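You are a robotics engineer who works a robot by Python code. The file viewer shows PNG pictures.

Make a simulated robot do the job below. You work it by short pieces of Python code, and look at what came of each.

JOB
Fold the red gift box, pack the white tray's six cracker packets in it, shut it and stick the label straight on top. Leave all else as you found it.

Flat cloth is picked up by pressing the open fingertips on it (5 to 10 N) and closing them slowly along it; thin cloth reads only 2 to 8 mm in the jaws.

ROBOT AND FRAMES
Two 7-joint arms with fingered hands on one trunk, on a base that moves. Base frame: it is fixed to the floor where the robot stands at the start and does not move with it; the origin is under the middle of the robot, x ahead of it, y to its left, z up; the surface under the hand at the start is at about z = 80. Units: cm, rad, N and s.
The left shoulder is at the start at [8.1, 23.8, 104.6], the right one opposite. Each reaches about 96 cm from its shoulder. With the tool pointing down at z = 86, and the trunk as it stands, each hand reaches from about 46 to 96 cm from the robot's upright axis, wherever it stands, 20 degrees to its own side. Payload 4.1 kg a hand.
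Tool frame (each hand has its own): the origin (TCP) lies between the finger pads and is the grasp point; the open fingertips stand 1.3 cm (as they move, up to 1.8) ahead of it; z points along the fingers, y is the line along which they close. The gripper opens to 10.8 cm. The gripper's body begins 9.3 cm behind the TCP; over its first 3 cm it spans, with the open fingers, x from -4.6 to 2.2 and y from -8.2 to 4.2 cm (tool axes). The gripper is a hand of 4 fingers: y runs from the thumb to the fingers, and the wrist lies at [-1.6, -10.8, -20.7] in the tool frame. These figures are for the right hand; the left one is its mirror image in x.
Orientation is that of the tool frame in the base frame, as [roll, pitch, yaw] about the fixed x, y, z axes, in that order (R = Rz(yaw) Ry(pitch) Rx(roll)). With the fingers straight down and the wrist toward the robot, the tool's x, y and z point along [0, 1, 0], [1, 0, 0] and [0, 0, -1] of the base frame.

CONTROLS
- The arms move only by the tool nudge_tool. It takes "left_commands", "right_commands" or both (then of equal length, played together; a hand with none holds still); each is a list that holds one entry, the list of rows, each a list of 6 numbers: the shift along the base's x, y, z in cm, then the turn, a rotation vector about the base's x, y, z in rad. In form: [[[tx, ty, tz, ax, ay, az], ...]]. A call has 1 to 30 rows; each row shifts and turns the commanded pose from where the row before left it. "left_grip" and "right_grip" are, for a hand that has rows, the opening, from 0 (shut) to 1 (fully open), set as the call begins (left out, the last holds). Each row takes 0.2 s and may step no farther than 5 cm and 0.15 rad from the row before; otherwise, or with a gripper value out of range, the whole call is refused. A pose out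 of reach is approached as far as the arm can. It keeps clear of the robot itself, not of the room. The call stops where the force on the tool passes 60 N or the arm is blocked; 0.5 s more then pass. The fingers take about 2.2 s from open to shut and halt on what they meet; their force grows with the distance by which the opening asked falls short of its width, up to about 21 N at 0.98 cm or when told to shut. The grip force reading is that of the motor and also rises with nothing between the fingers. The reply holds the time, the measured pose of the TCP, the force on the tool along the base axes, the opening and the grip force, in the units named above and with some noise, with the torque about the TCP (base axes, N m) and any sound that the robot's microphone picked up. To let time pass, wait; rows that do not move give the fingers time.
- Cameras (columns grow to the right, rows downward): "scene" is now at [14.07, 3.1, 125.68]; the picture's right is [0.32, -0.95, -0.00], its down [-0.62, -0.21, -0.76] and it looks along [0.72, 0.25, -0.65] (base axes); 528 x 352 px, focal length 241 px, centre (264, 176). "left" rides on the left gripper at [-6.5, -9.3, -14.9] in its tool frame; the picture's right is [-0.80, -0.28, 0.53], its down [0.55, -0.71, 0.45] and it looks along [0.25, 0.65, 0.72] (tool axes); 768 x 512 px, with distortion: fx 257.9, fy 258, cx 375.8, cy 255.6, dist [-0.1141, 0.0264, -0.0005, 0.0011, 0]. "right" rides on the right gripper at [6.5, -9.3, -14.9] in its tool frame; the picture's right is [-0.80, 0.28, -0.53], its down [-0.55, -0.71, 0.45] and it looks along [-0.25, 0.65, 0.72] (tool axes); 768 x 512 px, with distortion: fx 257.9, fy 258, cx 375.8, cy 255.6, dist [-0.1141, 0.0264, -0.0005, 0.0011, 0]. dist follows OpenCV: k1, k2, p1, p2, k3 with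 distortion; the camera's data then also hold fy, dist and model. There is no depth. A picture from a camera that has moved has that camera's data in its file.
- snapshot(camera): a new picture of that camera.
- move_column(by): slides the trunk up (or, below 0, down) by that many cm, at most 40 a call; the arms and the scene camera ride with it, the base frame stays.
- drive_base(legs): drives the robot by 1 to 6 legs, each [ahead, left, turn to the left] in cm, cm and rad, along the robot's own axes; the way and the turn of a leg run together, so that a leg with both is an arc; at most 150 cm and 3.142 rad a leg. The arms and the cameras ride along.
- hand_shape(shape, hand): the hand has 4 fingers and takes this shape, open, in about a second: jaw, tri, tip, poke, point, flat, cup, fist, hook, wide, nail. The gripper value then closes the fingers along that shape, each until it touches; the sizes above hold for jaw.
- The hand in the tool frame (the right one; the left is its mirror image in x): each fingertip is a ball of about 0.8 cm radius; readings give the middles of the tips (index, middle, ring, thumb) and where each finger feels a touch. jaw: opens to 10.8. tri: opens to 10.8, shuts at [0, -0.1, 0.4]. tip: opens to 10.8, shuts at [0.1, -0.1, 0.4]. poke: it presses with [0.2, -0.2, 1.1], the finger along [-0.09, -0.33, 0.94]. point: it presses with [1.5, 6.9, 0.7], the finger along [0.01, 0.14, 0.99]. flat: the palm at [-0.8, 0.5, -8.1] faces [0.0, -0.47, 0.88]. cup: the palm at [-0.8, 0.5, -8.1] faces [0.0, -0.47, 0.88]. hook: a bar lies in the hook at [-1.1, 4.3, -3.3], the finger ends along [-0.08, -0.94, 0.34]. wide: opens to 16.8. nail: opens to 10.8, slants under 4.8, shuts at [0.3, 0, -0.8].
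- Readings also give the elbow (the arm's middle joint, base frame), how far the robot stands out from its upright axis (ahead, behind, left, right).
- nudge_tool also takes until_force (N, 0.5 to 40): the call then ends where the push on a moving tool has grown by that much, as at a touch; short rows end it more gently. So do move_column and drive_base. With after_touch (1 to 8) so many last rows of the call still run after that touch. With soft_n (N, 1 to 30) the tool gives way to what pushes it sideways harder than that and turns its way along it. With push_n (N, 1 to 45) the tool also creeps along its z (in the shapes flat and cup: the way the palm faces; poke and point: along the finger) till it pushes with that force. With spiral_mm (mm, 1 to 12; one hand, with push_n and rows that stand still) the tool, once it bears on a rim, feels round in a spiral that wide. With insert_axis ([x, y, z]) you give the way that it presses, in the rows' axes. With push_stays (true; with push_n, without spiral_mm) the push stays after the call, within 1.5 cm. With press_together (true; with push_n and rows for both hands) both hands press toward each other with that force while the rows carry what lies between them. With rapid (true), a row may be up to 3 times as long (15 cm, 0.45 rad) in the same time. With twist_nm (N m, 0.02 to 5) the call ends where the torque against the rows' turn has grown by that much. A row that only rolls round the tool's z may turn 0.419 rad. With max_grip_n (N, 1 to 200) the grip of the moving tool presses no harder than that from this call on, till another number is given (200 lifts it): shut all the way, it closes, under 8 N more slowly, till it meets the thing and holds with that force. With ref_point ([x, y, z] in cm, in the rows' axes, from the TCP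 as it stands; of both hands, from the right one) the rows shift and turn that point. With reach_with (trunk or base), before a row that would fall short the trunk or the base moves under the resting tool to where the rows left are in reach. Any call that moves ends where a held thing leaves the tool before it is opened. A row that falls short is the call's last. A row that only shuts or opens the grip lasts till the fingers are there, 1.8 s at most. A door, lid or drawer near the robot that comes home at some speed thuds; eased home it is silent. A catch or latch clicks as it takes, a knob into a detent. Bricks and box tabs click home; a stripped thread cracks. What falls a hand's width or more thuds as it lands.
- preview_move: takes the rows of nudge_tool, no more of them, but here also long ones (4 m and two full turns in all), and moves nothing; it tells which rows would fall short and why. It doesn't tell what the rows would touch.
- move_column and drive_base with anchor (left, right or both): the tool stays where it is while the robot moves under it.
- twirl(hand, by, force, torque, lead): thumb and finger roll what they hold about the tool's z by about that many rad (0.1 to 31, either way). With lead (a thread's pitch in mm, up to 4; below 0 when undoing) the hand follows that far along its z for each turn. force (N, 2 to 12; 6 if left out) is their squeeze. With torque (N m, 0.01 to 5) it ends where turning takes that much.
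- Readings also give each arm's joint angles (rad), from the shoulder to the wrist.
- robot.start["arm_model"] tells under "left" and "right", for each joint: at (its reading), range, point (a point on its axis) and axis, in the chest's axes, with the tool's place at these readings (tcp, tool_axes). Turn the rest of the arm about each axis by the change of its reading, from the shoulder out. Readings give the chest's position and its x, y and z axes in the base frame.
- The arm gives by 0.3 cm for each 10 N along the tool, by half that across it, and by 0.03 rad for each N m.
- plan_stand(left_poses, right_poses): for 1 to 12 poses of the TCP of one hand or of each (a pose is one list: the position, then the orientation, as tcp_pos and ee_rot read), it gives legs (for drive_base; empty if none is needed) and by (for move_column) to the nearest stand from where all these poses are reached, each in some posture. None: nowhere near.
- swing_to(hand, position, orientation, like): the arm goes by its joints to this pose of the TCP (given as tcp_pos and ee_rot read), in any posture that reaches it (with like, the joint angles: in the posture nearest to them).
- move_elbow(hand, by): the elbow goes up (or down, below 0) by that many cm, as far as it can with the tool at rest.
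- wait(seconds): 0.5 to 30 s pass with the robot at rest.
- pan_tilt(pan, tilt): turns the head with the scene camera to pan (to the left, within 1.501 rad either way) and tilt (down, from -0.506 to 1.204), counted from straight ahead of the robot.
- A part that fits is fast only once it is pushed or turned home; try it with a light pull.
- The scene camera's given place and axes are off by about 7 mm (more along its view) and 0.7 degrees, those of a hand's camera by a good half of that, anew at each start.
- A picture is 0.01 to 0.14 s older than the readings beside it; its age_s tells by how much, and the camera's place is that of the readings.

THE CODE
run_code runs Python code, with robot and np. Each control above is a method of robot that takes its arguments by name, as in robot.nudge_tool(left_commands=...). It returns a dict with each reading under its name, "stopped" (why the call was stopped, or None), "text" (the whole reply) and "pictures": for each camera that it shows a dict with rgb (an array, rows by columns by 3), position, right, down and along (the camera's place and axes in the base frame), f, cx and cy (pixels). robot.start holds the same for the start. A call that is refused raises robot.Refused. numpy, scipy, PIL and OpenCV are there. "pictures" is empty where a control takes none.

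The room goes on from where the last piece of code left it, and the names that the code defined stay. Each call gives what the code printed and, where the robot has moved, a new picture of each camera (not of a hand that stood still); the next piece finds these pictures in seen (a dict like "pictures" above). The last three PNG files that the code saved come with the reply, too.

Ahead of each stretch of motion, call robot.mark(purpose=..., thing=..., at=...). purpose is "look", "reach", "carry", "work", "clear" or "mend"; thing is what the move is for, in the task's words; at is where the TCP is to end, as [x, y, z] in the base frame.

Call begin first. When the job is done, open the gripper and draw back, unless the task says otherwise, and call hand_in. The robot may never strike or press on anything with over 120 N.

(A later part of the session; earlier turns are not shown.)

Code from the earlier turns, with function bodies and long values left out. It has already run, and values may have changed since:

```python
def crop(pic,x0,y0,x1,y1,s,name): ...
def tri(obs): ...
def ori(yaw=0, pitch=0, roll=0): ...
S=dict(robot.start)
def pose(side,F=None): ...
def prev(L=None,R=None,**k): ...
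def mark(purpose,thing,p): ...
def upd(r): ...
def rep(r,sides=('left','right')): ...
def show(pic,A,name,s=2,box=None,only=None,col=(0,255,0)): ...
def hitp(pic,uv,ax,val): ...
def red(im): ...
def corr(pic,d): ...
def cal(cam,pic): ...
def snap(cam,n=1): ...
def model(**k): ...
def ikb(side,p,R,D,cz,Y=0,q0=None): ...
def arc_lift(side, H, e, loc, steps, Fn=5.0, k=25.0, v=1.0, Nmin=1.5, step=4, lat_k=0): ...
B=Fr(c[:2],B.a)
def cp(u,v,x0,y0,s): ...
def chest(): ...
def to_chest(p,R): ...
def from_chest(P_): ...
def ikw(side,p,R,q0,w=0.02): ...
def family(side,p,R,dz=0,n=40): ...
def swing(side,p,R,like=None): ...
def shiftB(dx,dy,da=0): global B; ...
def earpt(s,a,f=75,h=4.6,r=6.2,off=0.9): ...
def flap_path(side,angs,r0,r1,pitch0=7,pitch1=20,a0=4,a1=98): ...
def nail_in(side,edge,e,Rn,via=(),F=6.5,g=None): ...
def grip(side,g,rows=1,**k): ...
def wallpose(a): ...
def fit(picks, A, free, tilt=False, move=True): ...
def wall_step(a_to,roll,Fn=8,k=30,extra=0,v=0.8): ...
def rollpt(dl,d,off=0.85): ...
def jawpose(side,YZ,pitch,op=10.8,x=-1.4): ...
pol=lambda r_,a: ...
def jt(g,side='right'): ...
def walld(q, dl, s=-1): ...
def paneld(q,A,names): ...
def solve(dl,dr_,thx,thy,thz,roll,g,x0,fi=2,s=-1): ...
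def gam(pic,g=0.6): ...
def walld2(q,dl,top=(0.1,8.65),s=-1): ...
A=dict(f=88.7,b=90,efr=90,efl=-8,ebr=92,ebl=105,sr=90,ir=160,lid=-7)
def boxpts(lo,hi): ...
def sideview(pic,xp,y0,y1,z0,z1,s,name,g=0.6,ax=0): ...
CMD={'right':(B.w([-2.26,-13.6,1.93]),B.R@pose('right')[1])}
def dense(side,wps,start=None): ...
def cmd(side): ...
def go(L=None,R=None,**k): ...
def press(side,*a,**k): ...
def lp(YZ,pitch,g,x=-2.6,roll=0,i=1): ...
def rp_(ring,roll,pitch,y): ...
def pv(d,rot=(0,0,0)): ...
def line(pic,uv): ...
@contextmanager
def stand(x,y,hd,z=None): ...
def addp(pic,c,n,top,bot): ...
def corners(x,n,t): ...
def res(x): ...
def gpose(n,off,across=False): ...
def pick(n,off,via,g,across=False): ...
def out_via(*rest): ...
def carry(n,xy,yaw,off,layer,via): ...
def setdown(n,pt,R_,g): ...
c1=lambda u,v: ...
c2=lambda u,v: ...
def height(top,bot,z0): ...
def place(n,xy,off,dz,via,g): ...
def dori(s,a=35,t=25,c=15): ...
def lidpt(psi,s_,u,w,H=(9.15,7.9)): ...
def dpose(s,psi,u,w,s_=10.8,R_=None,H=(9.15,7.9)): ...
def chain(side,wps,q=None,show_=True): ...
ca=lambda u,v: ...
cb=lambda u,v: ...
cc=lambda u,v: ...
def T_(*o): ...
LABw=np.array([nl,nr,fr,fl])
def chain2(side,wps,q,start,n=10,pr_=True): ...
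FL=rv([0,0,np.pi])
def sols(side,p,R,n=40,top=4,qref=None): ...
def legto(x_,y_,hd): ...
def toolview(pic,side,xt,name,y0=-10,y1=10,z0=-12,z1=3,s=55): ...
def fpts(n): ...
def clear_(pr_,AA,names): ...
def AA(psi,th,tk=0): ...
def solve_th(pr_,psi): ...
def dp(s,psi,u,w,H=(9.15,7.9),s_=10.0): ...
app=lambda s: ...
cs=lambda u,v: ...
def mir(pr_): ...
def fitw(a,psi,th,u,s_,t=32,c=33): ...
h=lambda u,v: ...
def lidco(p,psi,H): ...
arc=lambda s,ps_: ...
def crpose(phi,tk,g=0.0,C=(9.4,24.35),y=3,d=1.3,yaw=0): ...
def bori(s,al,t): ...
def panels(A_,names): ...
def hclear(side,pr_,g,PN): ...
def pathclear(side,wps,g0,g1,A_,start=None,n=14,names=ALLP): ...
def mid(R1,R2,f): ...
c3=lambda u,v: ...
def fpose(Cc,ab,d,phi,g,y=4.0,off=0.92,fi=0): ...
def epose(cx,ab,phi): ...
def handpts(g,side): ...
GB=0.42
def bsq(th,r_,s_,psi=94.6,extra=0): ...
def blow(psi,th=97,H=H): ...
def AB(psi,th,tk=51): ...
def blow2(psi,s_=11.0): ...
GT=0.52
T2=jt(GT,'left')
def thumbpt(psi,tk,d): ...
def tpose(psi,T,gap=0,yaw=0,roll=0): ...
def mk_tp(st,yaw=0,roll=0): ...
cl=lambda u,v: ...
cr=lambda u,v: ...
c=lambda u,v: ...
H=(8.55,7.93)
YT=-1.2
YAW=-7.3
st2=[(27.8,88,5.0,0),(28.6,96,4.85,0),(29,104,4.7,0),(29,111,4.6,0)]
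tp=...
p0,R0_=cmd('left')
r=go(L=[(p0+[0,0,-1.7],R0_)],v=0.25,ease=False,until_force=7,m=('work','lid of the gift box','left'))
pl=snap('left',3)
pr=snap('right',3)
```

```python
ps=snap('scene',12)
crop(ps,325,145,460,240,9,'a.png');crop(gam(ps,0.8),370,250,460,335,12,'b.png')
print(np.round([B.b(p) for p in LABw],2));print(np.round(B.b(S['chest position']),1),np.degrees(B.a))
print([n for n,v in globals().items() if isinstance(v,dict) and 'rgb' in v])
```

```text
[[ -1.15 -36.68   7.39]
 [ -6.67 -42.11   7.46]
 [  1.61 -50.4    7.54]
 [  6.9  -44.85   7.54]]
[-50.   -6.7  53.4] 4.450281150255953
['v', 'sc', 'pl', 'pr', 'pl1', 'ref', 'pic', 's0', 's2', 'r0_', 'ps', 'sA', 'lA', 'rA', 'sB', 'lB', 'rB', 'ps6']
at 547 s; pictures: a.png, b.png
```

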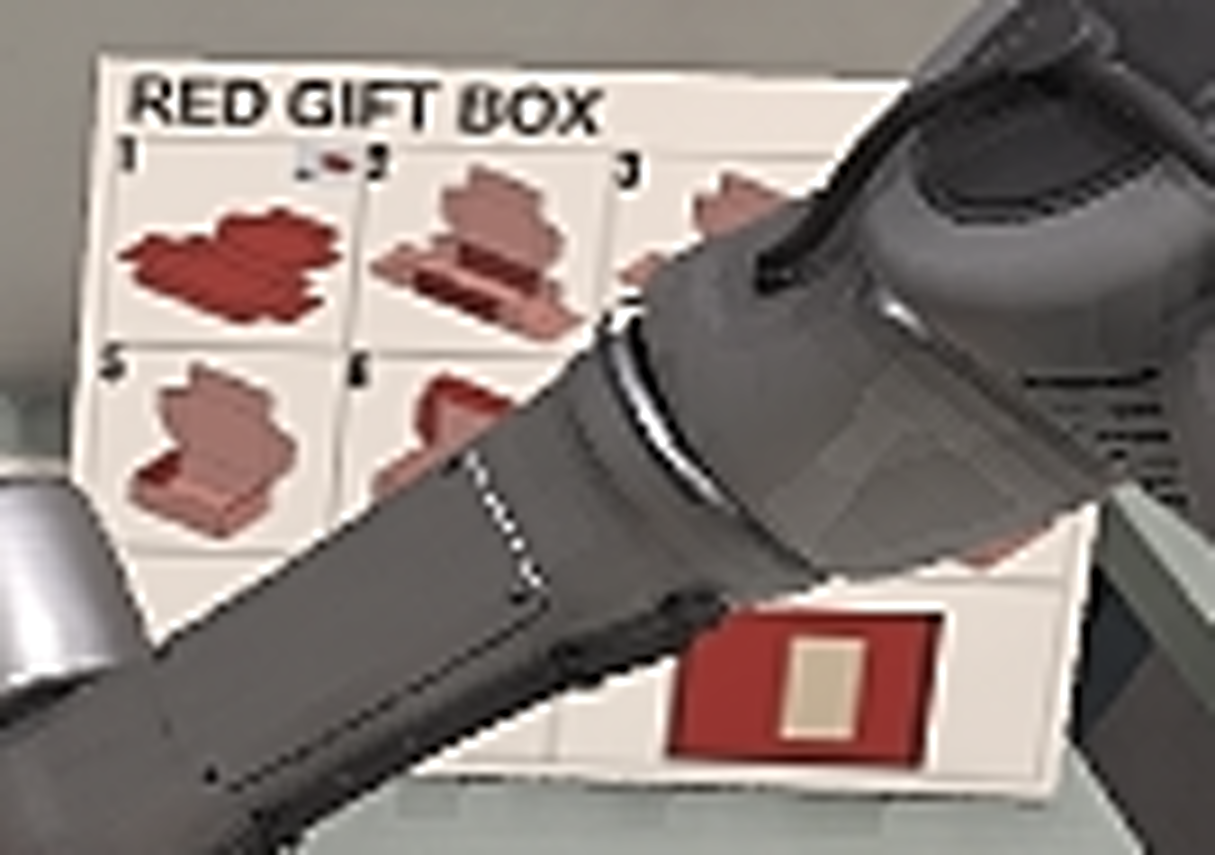

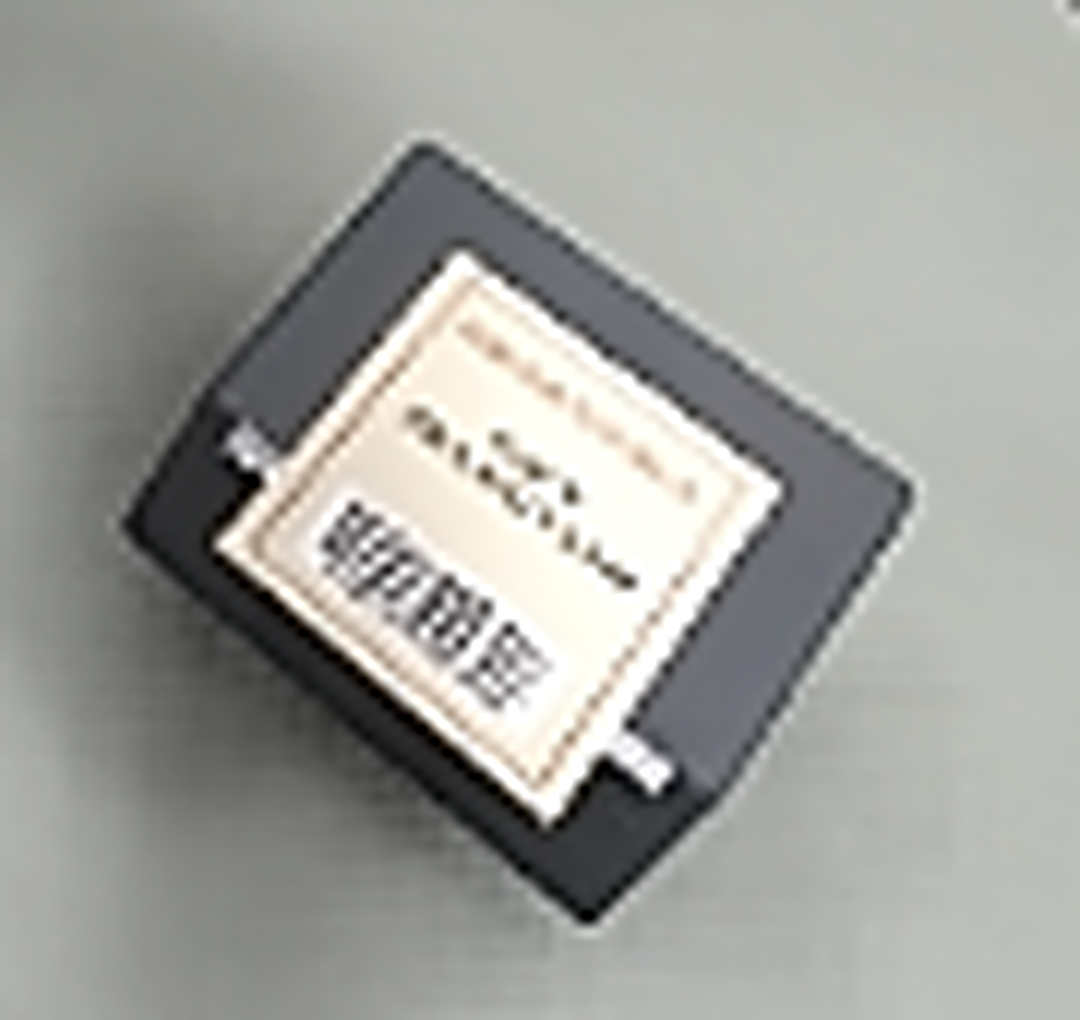

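```python
A.update(lid=91.5,tk=90)
LB=np.array([B.b(p) for p in LABw]);nm=(LB[0]+LB[1])/2;dv=(LB[2]+LB[3])/2-nm;hd=np.degrees(np.arctan2(dv[1],dv[0]));print(nm,hd)
def lori(hd,tilt=0): return ori(hd,90-tilt,0)@FL
def lori(hd,tilt=0):
    a,t=np.radians(hd),np.radians(tilt);z=np.array([np.cos(a)*np.cos(t),np.sin(a)*np.cos(t),-np.sin(t)]);y=np.array([-np.cos(a)*np.sin(t),-np.sin(a)*np.sin(t),-np.cos(t)])
    return np.c_[np.cross(y,z),y,z]
RLb=lori(hd);ud=RLb[:,2]
pre=(nm-4.5*ud+[0,0,0.3],RLb)
pR,RR=pose('right');pL,RL=pose('left');CMD.clear()
wr=[(pR+[1.5,-2.5,5.5],RR),(np.array([7.,-20,15.]),mid(RR,RLb,0.3)),(np.array([-4.5,-30,12.5]),mid(RR,RLb,0.8)),pre]
RP=ori(-90,12,0)
wl=[(pL+[0,0.5,3.5],RL),(np.array([-2.,4,15.]),mid(RL,RP,0.5)),(np.array([5.5,5,13.5]),RP)]
pathclear('right',wr,GB,0.3,A);pathclear('left',wl,GT,0.1,A)
prev(L=wl,R=wr,v=3.5,w=0.12)
q=chain2('right',wr+[(nm+0.7*ud,RLb),(nm-8*ud+[0,0,7],lori(hd+10)),(np.array([-5,-2,16.]),lori(0,15)),(np.array([-5,-2,10.5]),lori(0,30))],np.array(S['right_joint angles']),pose('right'))
q=chain2('left',wl+[(np.array([5.8,-1,9.]),RP),(np.array([-4,-1,9.]),RP)],np.array(S['left_joint angles']),pose('left'))
```

```text
[ -3.91241888 -39.39654662   7.42302818] -45.218373980525335
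  [11.8 -7.  11.2] {'index': (0.36, 'back'), 'middle': (2.22, 'back'), 'ring': (4.02, 'back'), 'thumb': (1.41, 'lid'), 'body': (7.05, 'lid'), 'cam': (10.14, 'sr')}
  [  7. -20.  15.] {'index': (2.78, 'lid'), 'middle': (3.81, 'lid'), 'ring': (4.97, 'lid'), 'thumb': (3.61, 'sr'), 'body': (12.25, 'sr'), 'cam': (16.86, 'sr')}
  [ -4.5 -30.   12.5] {'index': (7.09, 'sr'), 'middle': (6.51, 'sr'), 'ring': (6.66, 'sr'), 'thumb': (12.67, 'sr'), 'body': (9.04, 'sr'), 'cam': (20.93, 'sr')}
  [ -7.1 -36.2   7.7] {'index': (3.11, 'table'), 'middle': (2.21, 'table'), 'ring': (2.71, 'table'), 'thumb': (9.28, 'table'), 'body': (5.32, 'table'), 'cam': (14.52, 'table')}
  [-8.7 -1.6 12.2] {'index': (0.4, 'lid'), 'middle': (0.54, 'lid'), 'ring': (0.82, 'lid'), 'thumb': (2.63, 'front'), 'body': (9.29, 'front'), 'cam': (16.61, 'front')}
  [-2.  4. 15.] {'index': (3.68, 'lid'), 'middle': (3.85, 'lid'), 'ring': (4.03, 'lid'), 'thumb': (3.47, 'front'), 'body': (12.43, 'front'), 'cam': (18.71, 'front')}
  [ 5.5  5.  13.5] {'index': (4.39, 'lid'), 'middle': (4.58, 'lid'), 'ring': (4.67, 'lid'), 'thumb': (4.15, 'lid'), 'body': (13.0, 'lid'), 'cam': (16.08, 'sl')}
19 rows: every row is in reach
left fingertips at the last pose, as now bent (base frame): [[74.3, 21.5, 93.7], [76.0, 21.6, 93.8], [77.8, 21.8, 94.2], [74.8, 28.6, 92.5]]
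right fingertips at the last pose, as now bent (base frame): [[65.0, -18.3, 84.6], [66.2, -16.8, 84.6], [67.0, -15.3, 84.5], [65.7, -17.3, 90.7]]
   [12. -7. 11.] [ 1.57  0.66 -2.37  1.6   0.93  0.36  0.5 ] 0.0 [ -1. -37.  57.]
   [  7. -20.  15.] [ 1.83  0.79 -2.54  2.01  0.9  -0.13  0.27] 0.0 [ -4. -39.  67.]
   [ -4. -30.  12.] [ 1.6   0.56 -2.54  2.36  0.65 -1.33  0.4 ] 0.0 [ -1. -33.  57.]
   [ -7. -36.   8.] [ 1.24  0.54 -2.54  2.21  0.55 -1.79  0.26] 0.0 [ -3. -37.  43.]
   [ -3. -40.   7.] [ 1.24  0.66 -2.54  2.14  0.44 -1.7   0.14] 0.0 [ -4. -42.  45.]
   [-10. -34.  14.] [ 1.27  0.58 -2.54  2.45  0.44 -1.98  0.19] 0.55 [ -3. -38.  45.]
   [-5. -2. 16.] [ 1.53  0.21 -2.16  2.24  0.6  -1.58 -0.38] 0.0 [ -2. -20.  51.]
   [-5. -2. 10.] [ 1.47  0.28 -2.12  2.16  0.68 -1.3  -0.54] 0.0 [ -1. -24.  49.]
   [-9. -2. 12.] [ 0.58  0.52 -1.47  2.27 -0.13 -1.66  1.44] 0.0 [-25.  34.  25.]
   [-2.  4. 15.] [ 0.86  0.97 -1.5   2.21  0.29 -0.69  0.94] 0.0 [-22.  46.  41.]
   [ 6.  5. 14.] [ 1.61  0.7  -2.41  1.68  0.77  0.5   0.49] 0.0 [-9. 33. 59.]
   [ 6. -1.  9.] [ 1.51  0.56 -2.32  1.59  0.82  0.41  0.47] 0.0 [-7. 30. 54.]
   [-4. -1.  9.] [ 1.31  0.77 -2.07  1.93  0.71  0.05  0.34] 0.0 [-12.  38.  49.]
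at 547 s; pictures: scene
```

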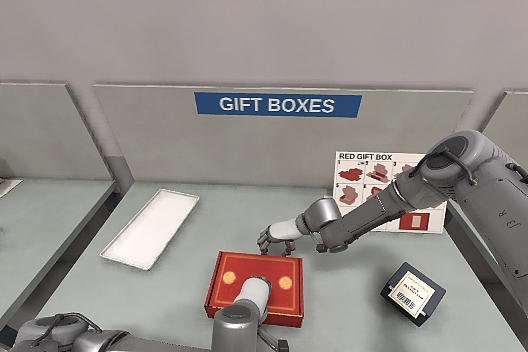

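```python
gp=(nm+0.7*ud,RLb)
route=[gp,(gp[0]-2*ud+[0,0,2.5],RLb),(gp[0]-4*ud+[0,1,6],lori(hd+6,3)),(np.array([-7,-20,17.]),lori(hd/2,10)),(np.array([-5.5,-2,16.]),lori(0,18)),(np.array([-5,-2,10.5]),lori(0,32)),(np.array([-9,-2,12.5]),lori(0,32))]
prev(R=wr+route,v=6,w=0.2)
print(np.round(B.b([20.,8.6,80]),1))
```

```text
22 rows: right hand would fall short: row 18, 19, 20, 21, 22 (row 18: the arm would meet the other arm; short by 1.9 cm and 0.052 rad; the last pose is in reach with the trunk moved by -20.0 cm; with reach_with the robot looks for a place from which the rows are in reach)
right fingertips at the last pose, as now bent (base frame): [[59.6, 15.6, 89.6], [59.4, 17.5, 89.7], [58.9, 19.2, 89.8], [62.6, 17.1, 94.9]]
[-50.3  -7.1   0. ]
at 547 s; pictures: scene
```

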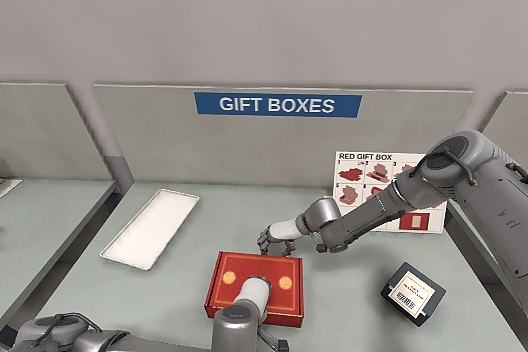

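```python
r=go(L=wl,R=wr,lg=0.0,rg=0.3,v=3.5,w=0.12,m=('reach','label','right'),max_grip_n=12)
ps=snap('scene',3);pl=snap('left',4);pr=snap('right',4)
crop(gam(pr,0.8),150,100,560,450,3,'a.png');crop(gam(pl),200,0,700,420,3,'b.png')
```

```text
t 551.6 stopped: None
left p [ 5.57  5.24 13.41] F [ 0.9 -0.6 -0.4] T [ 0.02 -0.02  0.01] open 0.01 ff 12.1 q [ 1.62  0.7  -2.41  1.7   0.76  0.48  0.49]
   tips [[4.63, 4.78, 13.07], [6.5, 4.95, 13.11], [8.44, 4.94, 13.46], [5.33, 5.57, 12.99]] touch None
right p [ -7.1  -36.26   7.61] F [-0.1  0.2 -0.5] T [0.02 0.02 0.01] open 3.24 ff 0.0 q [ 1.19  0.59 -2.49  2.22  0.5  -1.84  0.2 ]
   tips [[-7.51, -37.19, 5.16], [-6.16, -35.86, 5.26], [-5.25, -34.39, 5.22], [-6.75, -36.37, 10.03]] touch None
at 552 s; pictures: scene, right, left, a.png, b.png
```

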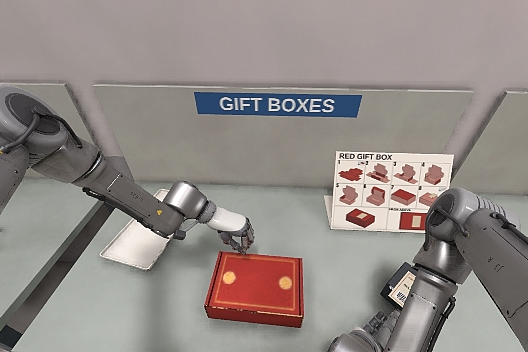

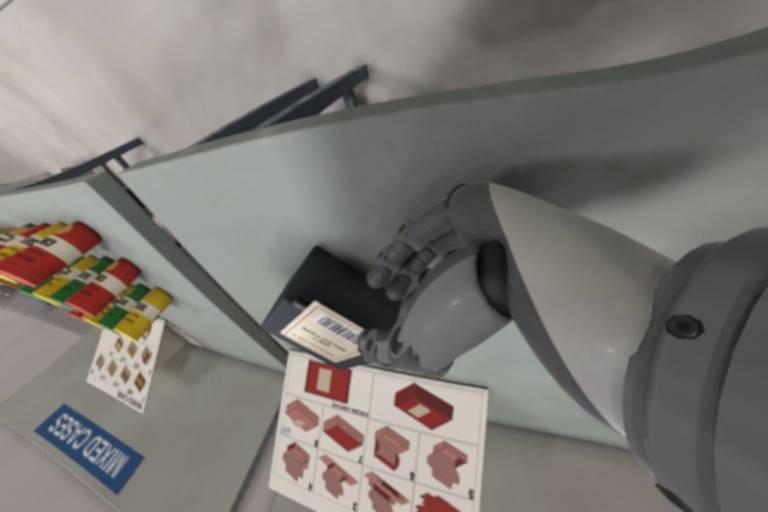

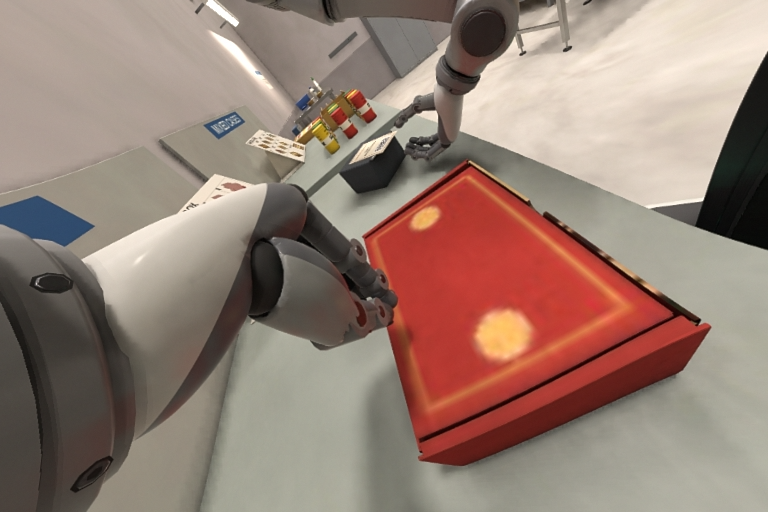

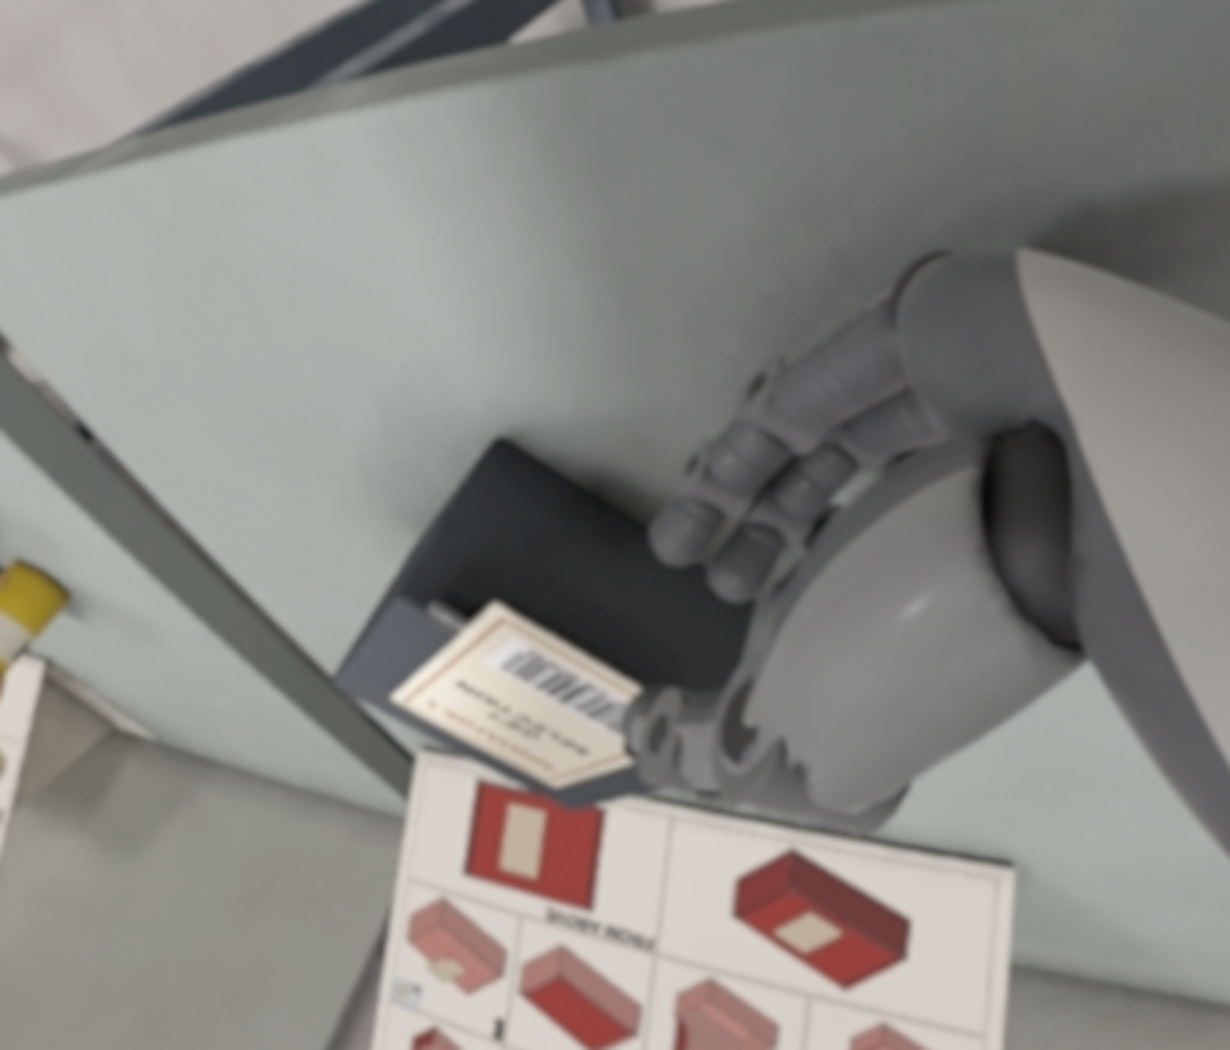

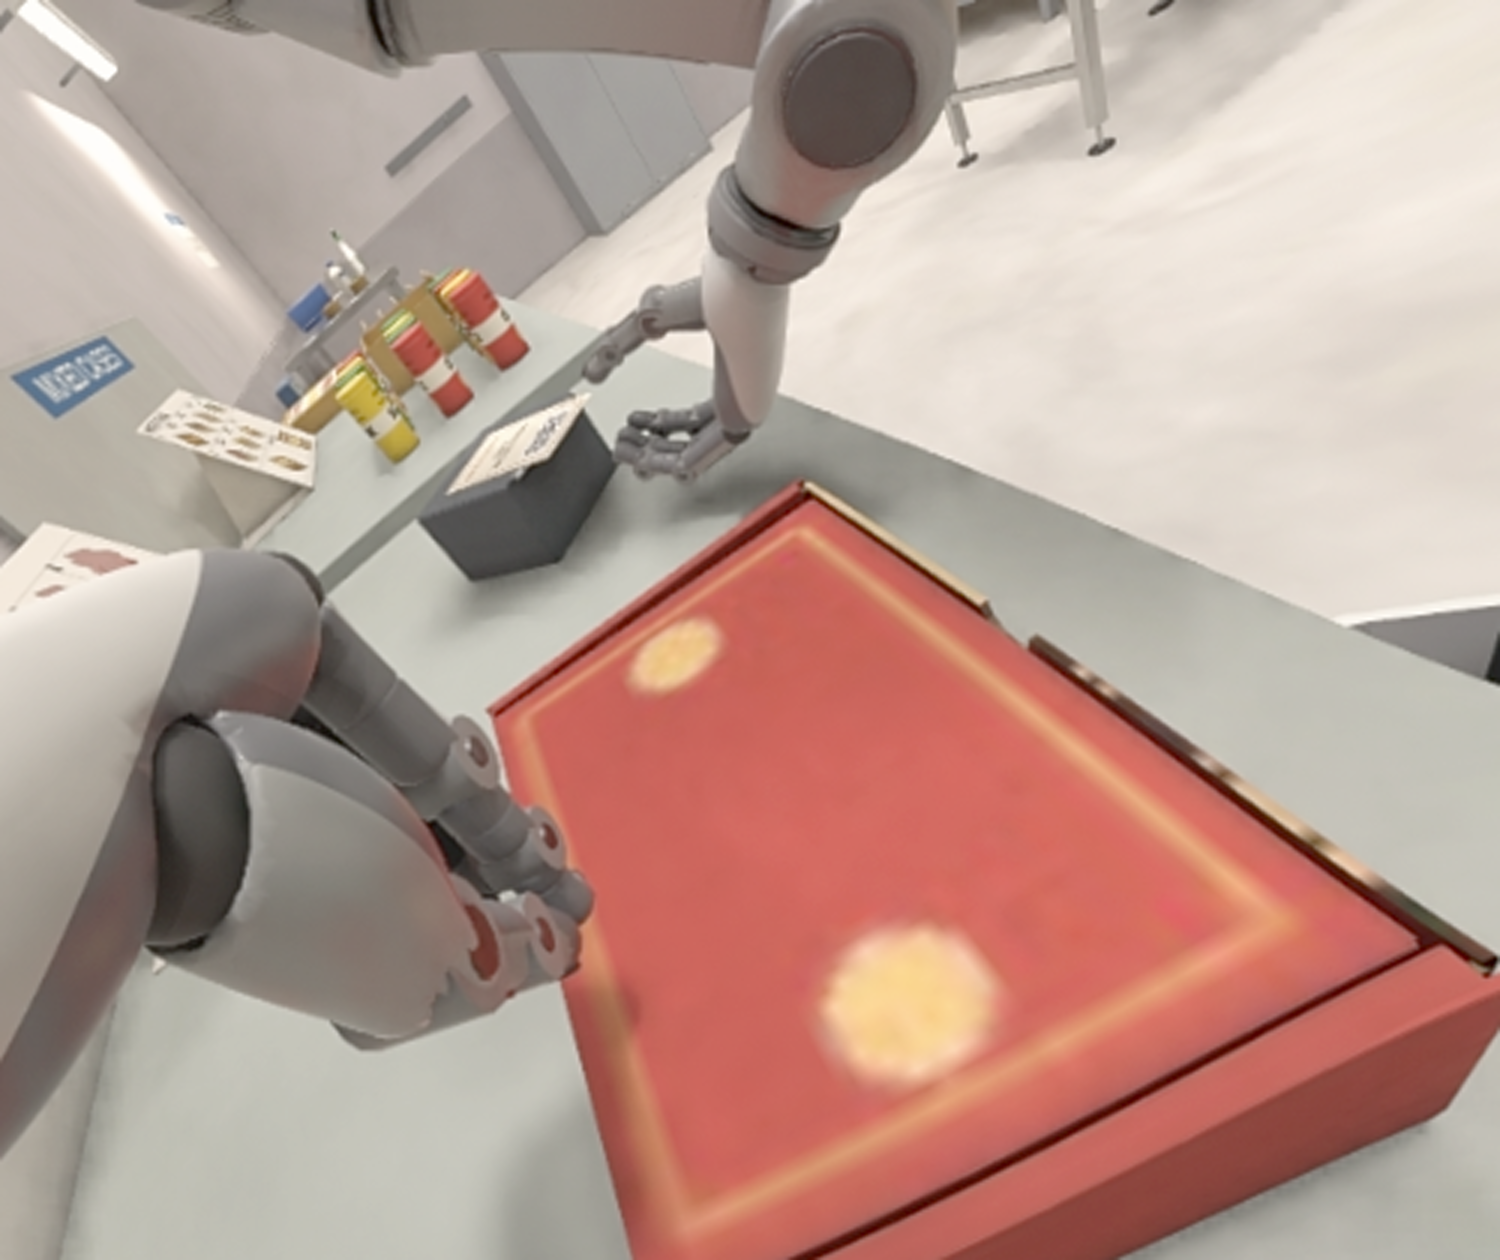

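```python
cr=lambda u,v:cp(u,v,150,100,3);cl=lambda u,v:cp(u,v,200,0,3)
for nme,uv,i in (('NR',(497,602),1),('FR',(391,697),2),('FL',(558,788),3)): print(nme,np.round(hitp(pr,cr(*uv),2,LB[i][2]),2),np.round(LB[i],2))
p,e=tri([(pr,cr(497,602)),(pl,cl(590,395))]);print(np.round(B.b(p),2),e)
p,e=tri([(pr,cr(558,788)),(pl,cl(446,492))]);print(np.round(B.b(p),2),e)
print('bar',np.round(hitp(pr,cr(431,606),2,7.3),2),'stand',np.round(hitp(pr,cr(502,438),2,0),2),np.round(hitp(pr,cr(388,592),2,7.2),2))
crop(gam(ps),195,240,315,335,9,'a.png');crop(gam(pl),340,140,730,480,3,'b.png');crop(gam(pr,0.8),250,280,400,380,8,'c.png')
```

```text
NR [ -6.61 -42.04   7.46] [ -6.67 -42.11   7.46]
FR [  1.4  -50.24   7.54] [  1.61 -50.4    7.54]
FL [  7.01 -44.93   7.54] [  6.9  -44.85   7.54]
[ -6.18 -42.34   7.14] [array([ 0.4, -0.6]), array([-0.2, -0.1])]
[  7.   -44.92   7.49] [array([ 0.3, -0.4]), array([-0.2, -0.1])]
bar [ -5.54 -44.87   7.3 ] stand [ -5.4  -46.11   0.  ] [ -5.76 -46.43   7.2 ]
at 552 s; pictures: a.png, b.png, c.png
```

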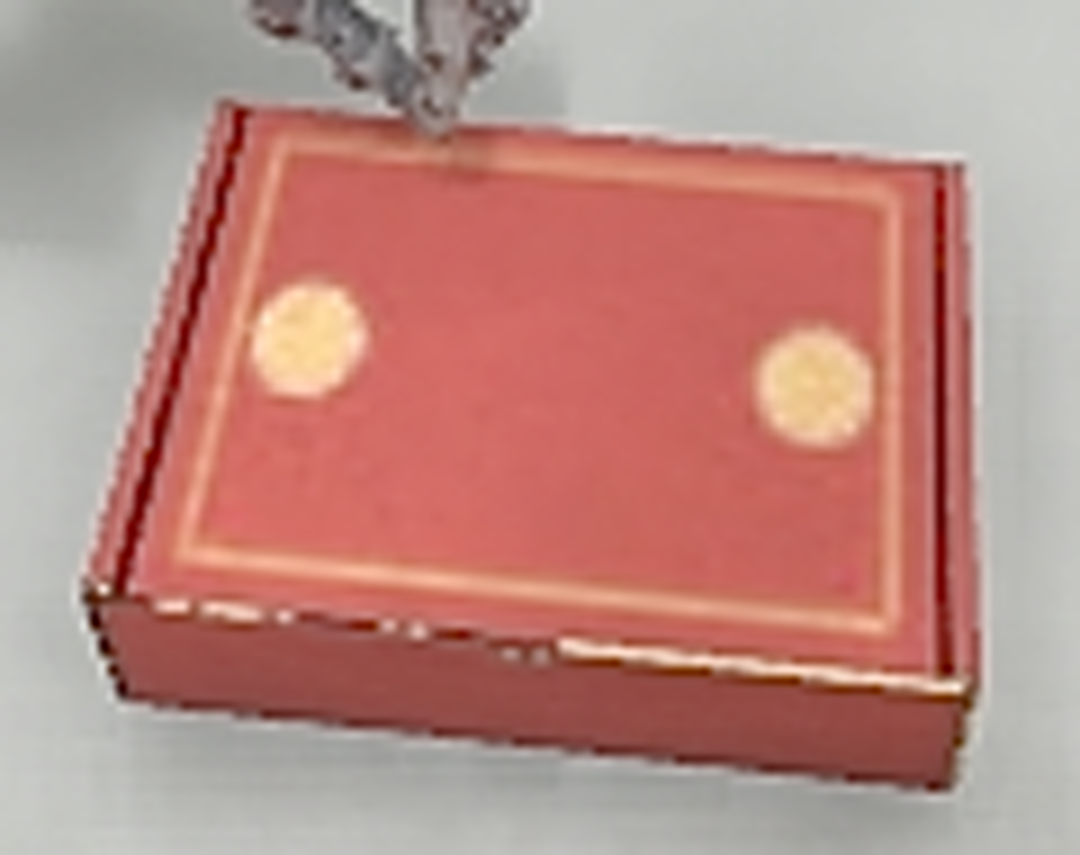

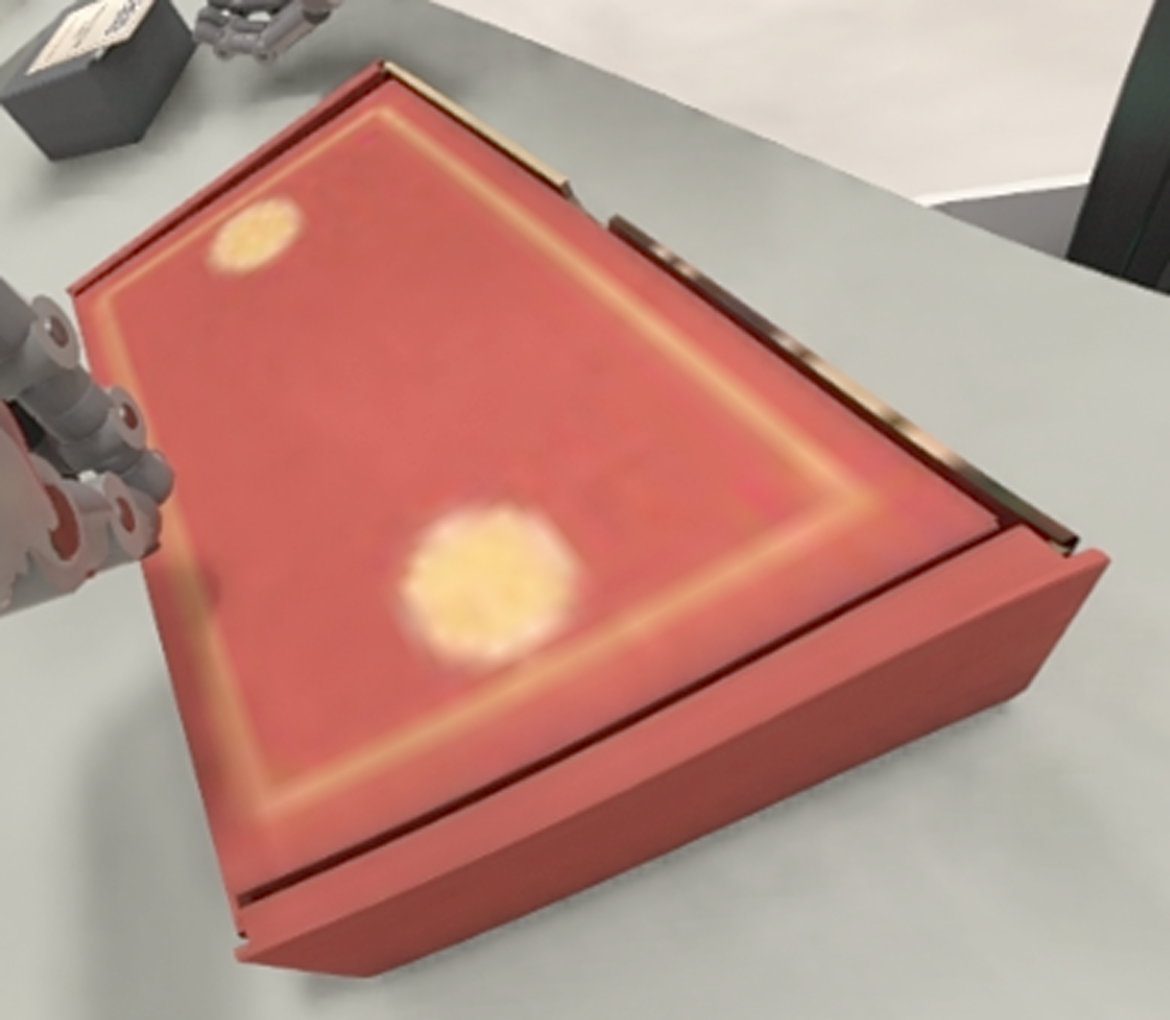

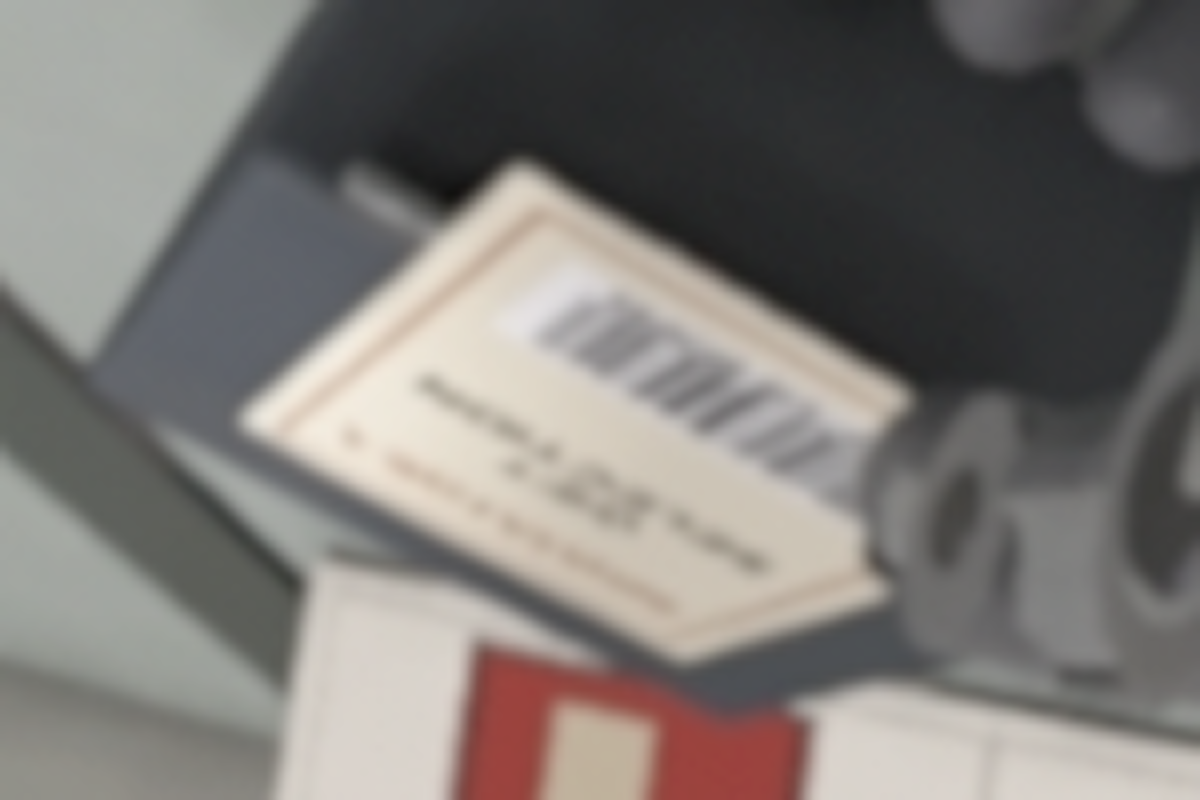

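```python
c=lambda u,v:cp(u,v,195,240,9);cl=lambda u,v:cp(u,v,340,140,3)
picks=[(ps,c(118,696),'base',3),(ps,c(950,790),'base',0),(ps,c(90,588),'sl',1),(ps,c(976,682),'sr',1),(ps,c(222,101),'sl',2),(ps,c(964,165),'sr',2),
(pl,cl(1103,555),'sl',1),(pl,cl(238,952),'sl',2),(pl,cl(70,291),'sr',2),(pl,cl(379,63),'sr',1),(pl,cl(372,975),'base',2),(pl,cl(1027,690),'base',3),(pl,cl(997,522),'lid',2),(pl,cl(238,897),'lid',3)]
x=fit(picks,A,['lid','b'])
for nme,a,b in (('L',(310,340),(490,585)),('R',(815,387),(256,236))):
    p,e=tri([(ps,c(*a)),(pl,cl(*b))]);print(nme,np.round(B.b(p),2),e)
gp=(np.array([nm[0],nm[1],7.38])+0.85*ud,RLb)
r=go(R=[gp],v=1.3,until_force=5,m=('reach','label','right'))
pr=snap('right',2);pl=snap('left',2);crop(gam(pr,0.8),200,200,500,430,4,'a.png');crop(gam(pl),320,90,480,210,7,'b.png')
```

```text
shift [-0.62  0.21] turn 0.20 z -0.00 tilt [0. 0.] {'lid': np.float64(90.7), 'b': np.float64(90.5)}
[[0.4, 0.4], [-0.6, -0.6], [-0.9, 0.7], [-0.7, 0.1], [-0.4, -0.3], [-0.9, -0.6], [-0.5, -1.3], [0.5, 0.3], [-1.3, -0.8], [1.0, -1.7], [1.4, -1.2], [-5.8, 0.9], [1.6, 0.4], [-1.3, 0.6]]
L [-0.51  8.3   7.46] [array([-0.2,  0.2]), array([-1.3, -0.2])]
R [-0.5  -8.21  7.6 ] [array([-0.,  0.]), array([-0.1,  0. ])]
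t 554.9 stopped: None
right p [ -3.41 -40.09   7.16] F [ 0.6 -0.4 -0.1] T [ 0.01  0.05 -0.03] open 3.24 ff 0.1 q [ 1.14  0.76 -2.41  2.14  0.35 -1.76  0.01]
   tips [[-3.82, -41.01, 4.71], [-2.47, -39.69, 4.81], [-1.55, -38.22, 4.76], [-3.05, -40.2, 9.58]] touch None
at 555 s; pictures: scene, right, a.png, b.png
```

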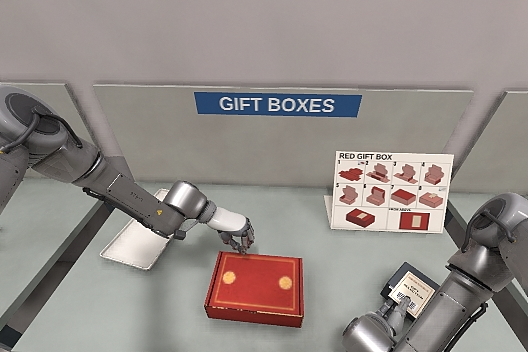

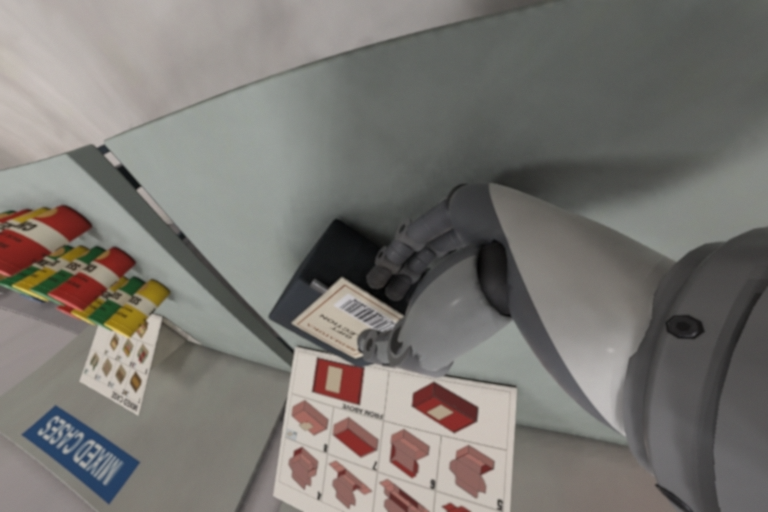

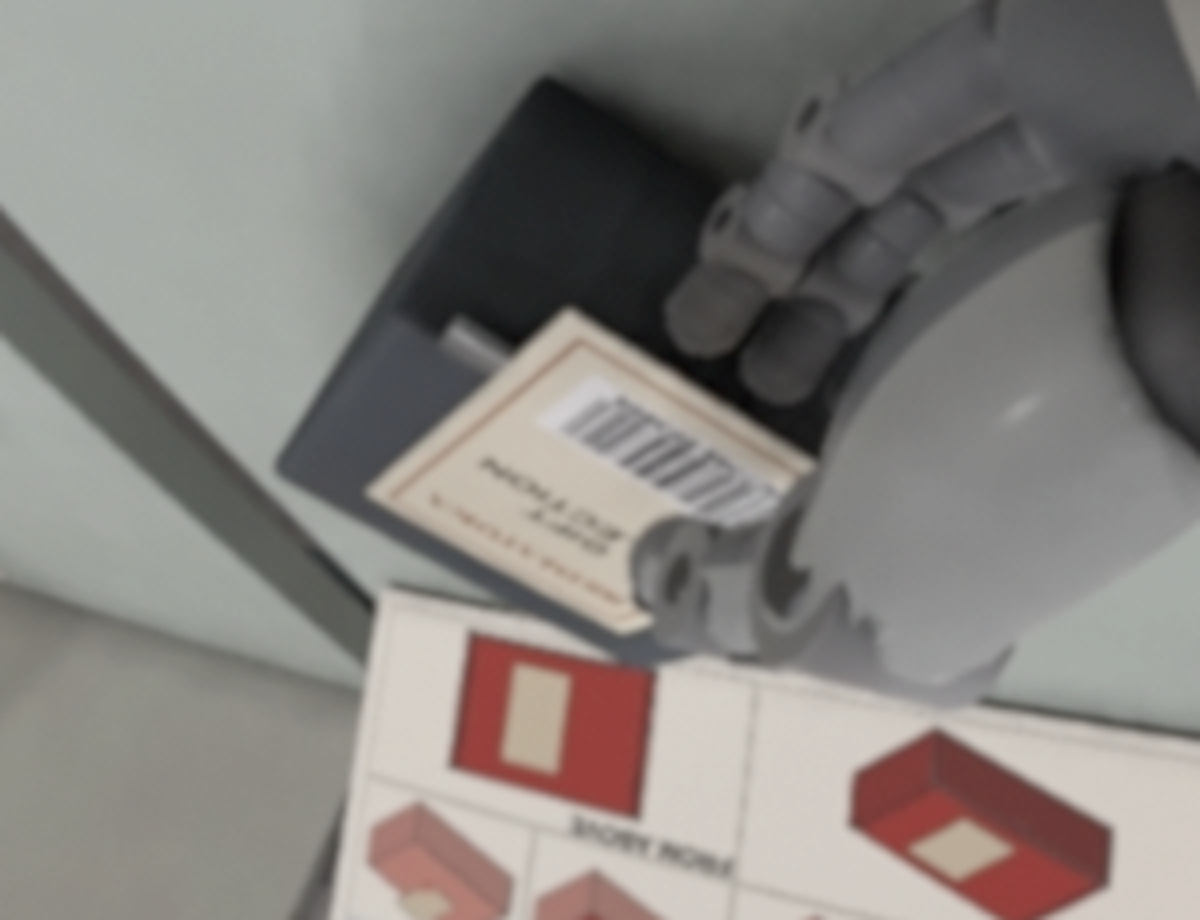

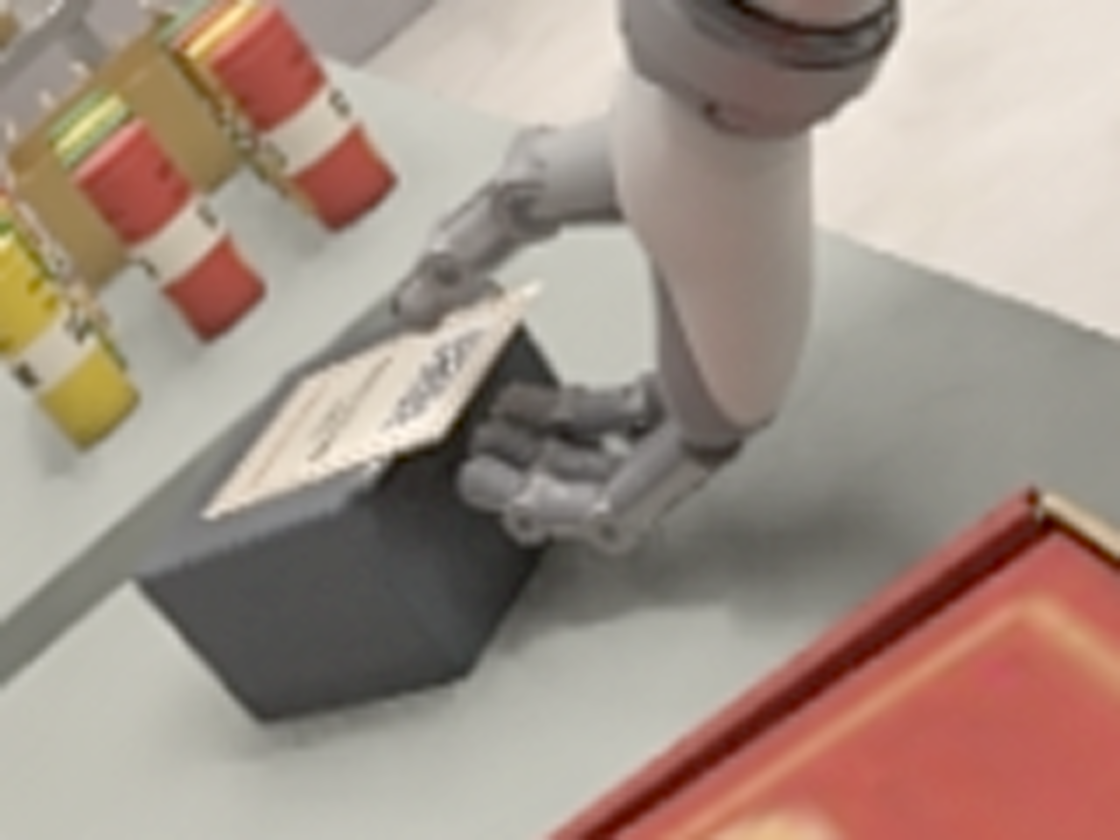

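```python
cr=lambda u,v:cp(u,v,200,200,4);cl=lambda u,v:cp(u,v,320,90,7)
p,e=tri([(pr,cr(570,311)),(pl,cl(540,286))]);print(np.round(B.b(p),2),e)
print(np.round(hitp(pr,cr(570,311),2,7.4),2),np.round(hitp(pr,cr(367,492),2,7.5),2),np.round(hitp(pr,cr(622,634),2,7.5),2))
mark('reach','label',gp[0])
r=upd(robot.nudge_tool(right_commands=[[[0,0,0.2,0,0,0]]+[[0.]*6]*4],right_grip=0.0,max_grip_n=12));rep(r,('right',));CMD.pop('right',None)
print(S['right_fingertips'],S['right_touch'])
pr=snap('right',2);pl=snap('left',2);crop(gam(pr,0.8),200,200,500,430,4,'a.png');crop(gam(pl),320,90,480,210,7,'b.png')
```

```text
[ -6.37 -42.2    7.28] [array([ 0.1, -0.2]), array([-0.1, -0. ])]
[ -6.51 -42.12   7.4 ] [  1.48 -50.28   7.5 ] [  7.08 -44.99   7.5 ]
t 557.4 stopped: None
right p [ -3.24 -40.16   7.67] F [2.  2.5 0.3] T [0. 0. 0.] open 0.0 ff 12.1 q [ 1.11  0.78 -2.38  2.14  0.33 -1.77 -0.02]
   tips [[-3.61, -41.13, 7.43], [-2.29, -39.68, 7.28], [-1.33, -38.23, 7.67], [-3.12, -40.51, 8.41]] touch [[-3.58, -41.1, 7.86], [-2.22, -39.68, 7.89], None, [-3.03, -40.54, 7.99]]
[[0.94, 0.24, 0.43], [-1.01, 0.39, 0.33], [-2.72, -0.01, -0.02], [0.16, -0.74, 0.33]] [[0.9, -0.19, 0.43], [-1.06, -0.22, 0.38], None, [0.12, -0.32, 0.42]]
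at 558 s; pictures: scene, right, a.png, b.png
```

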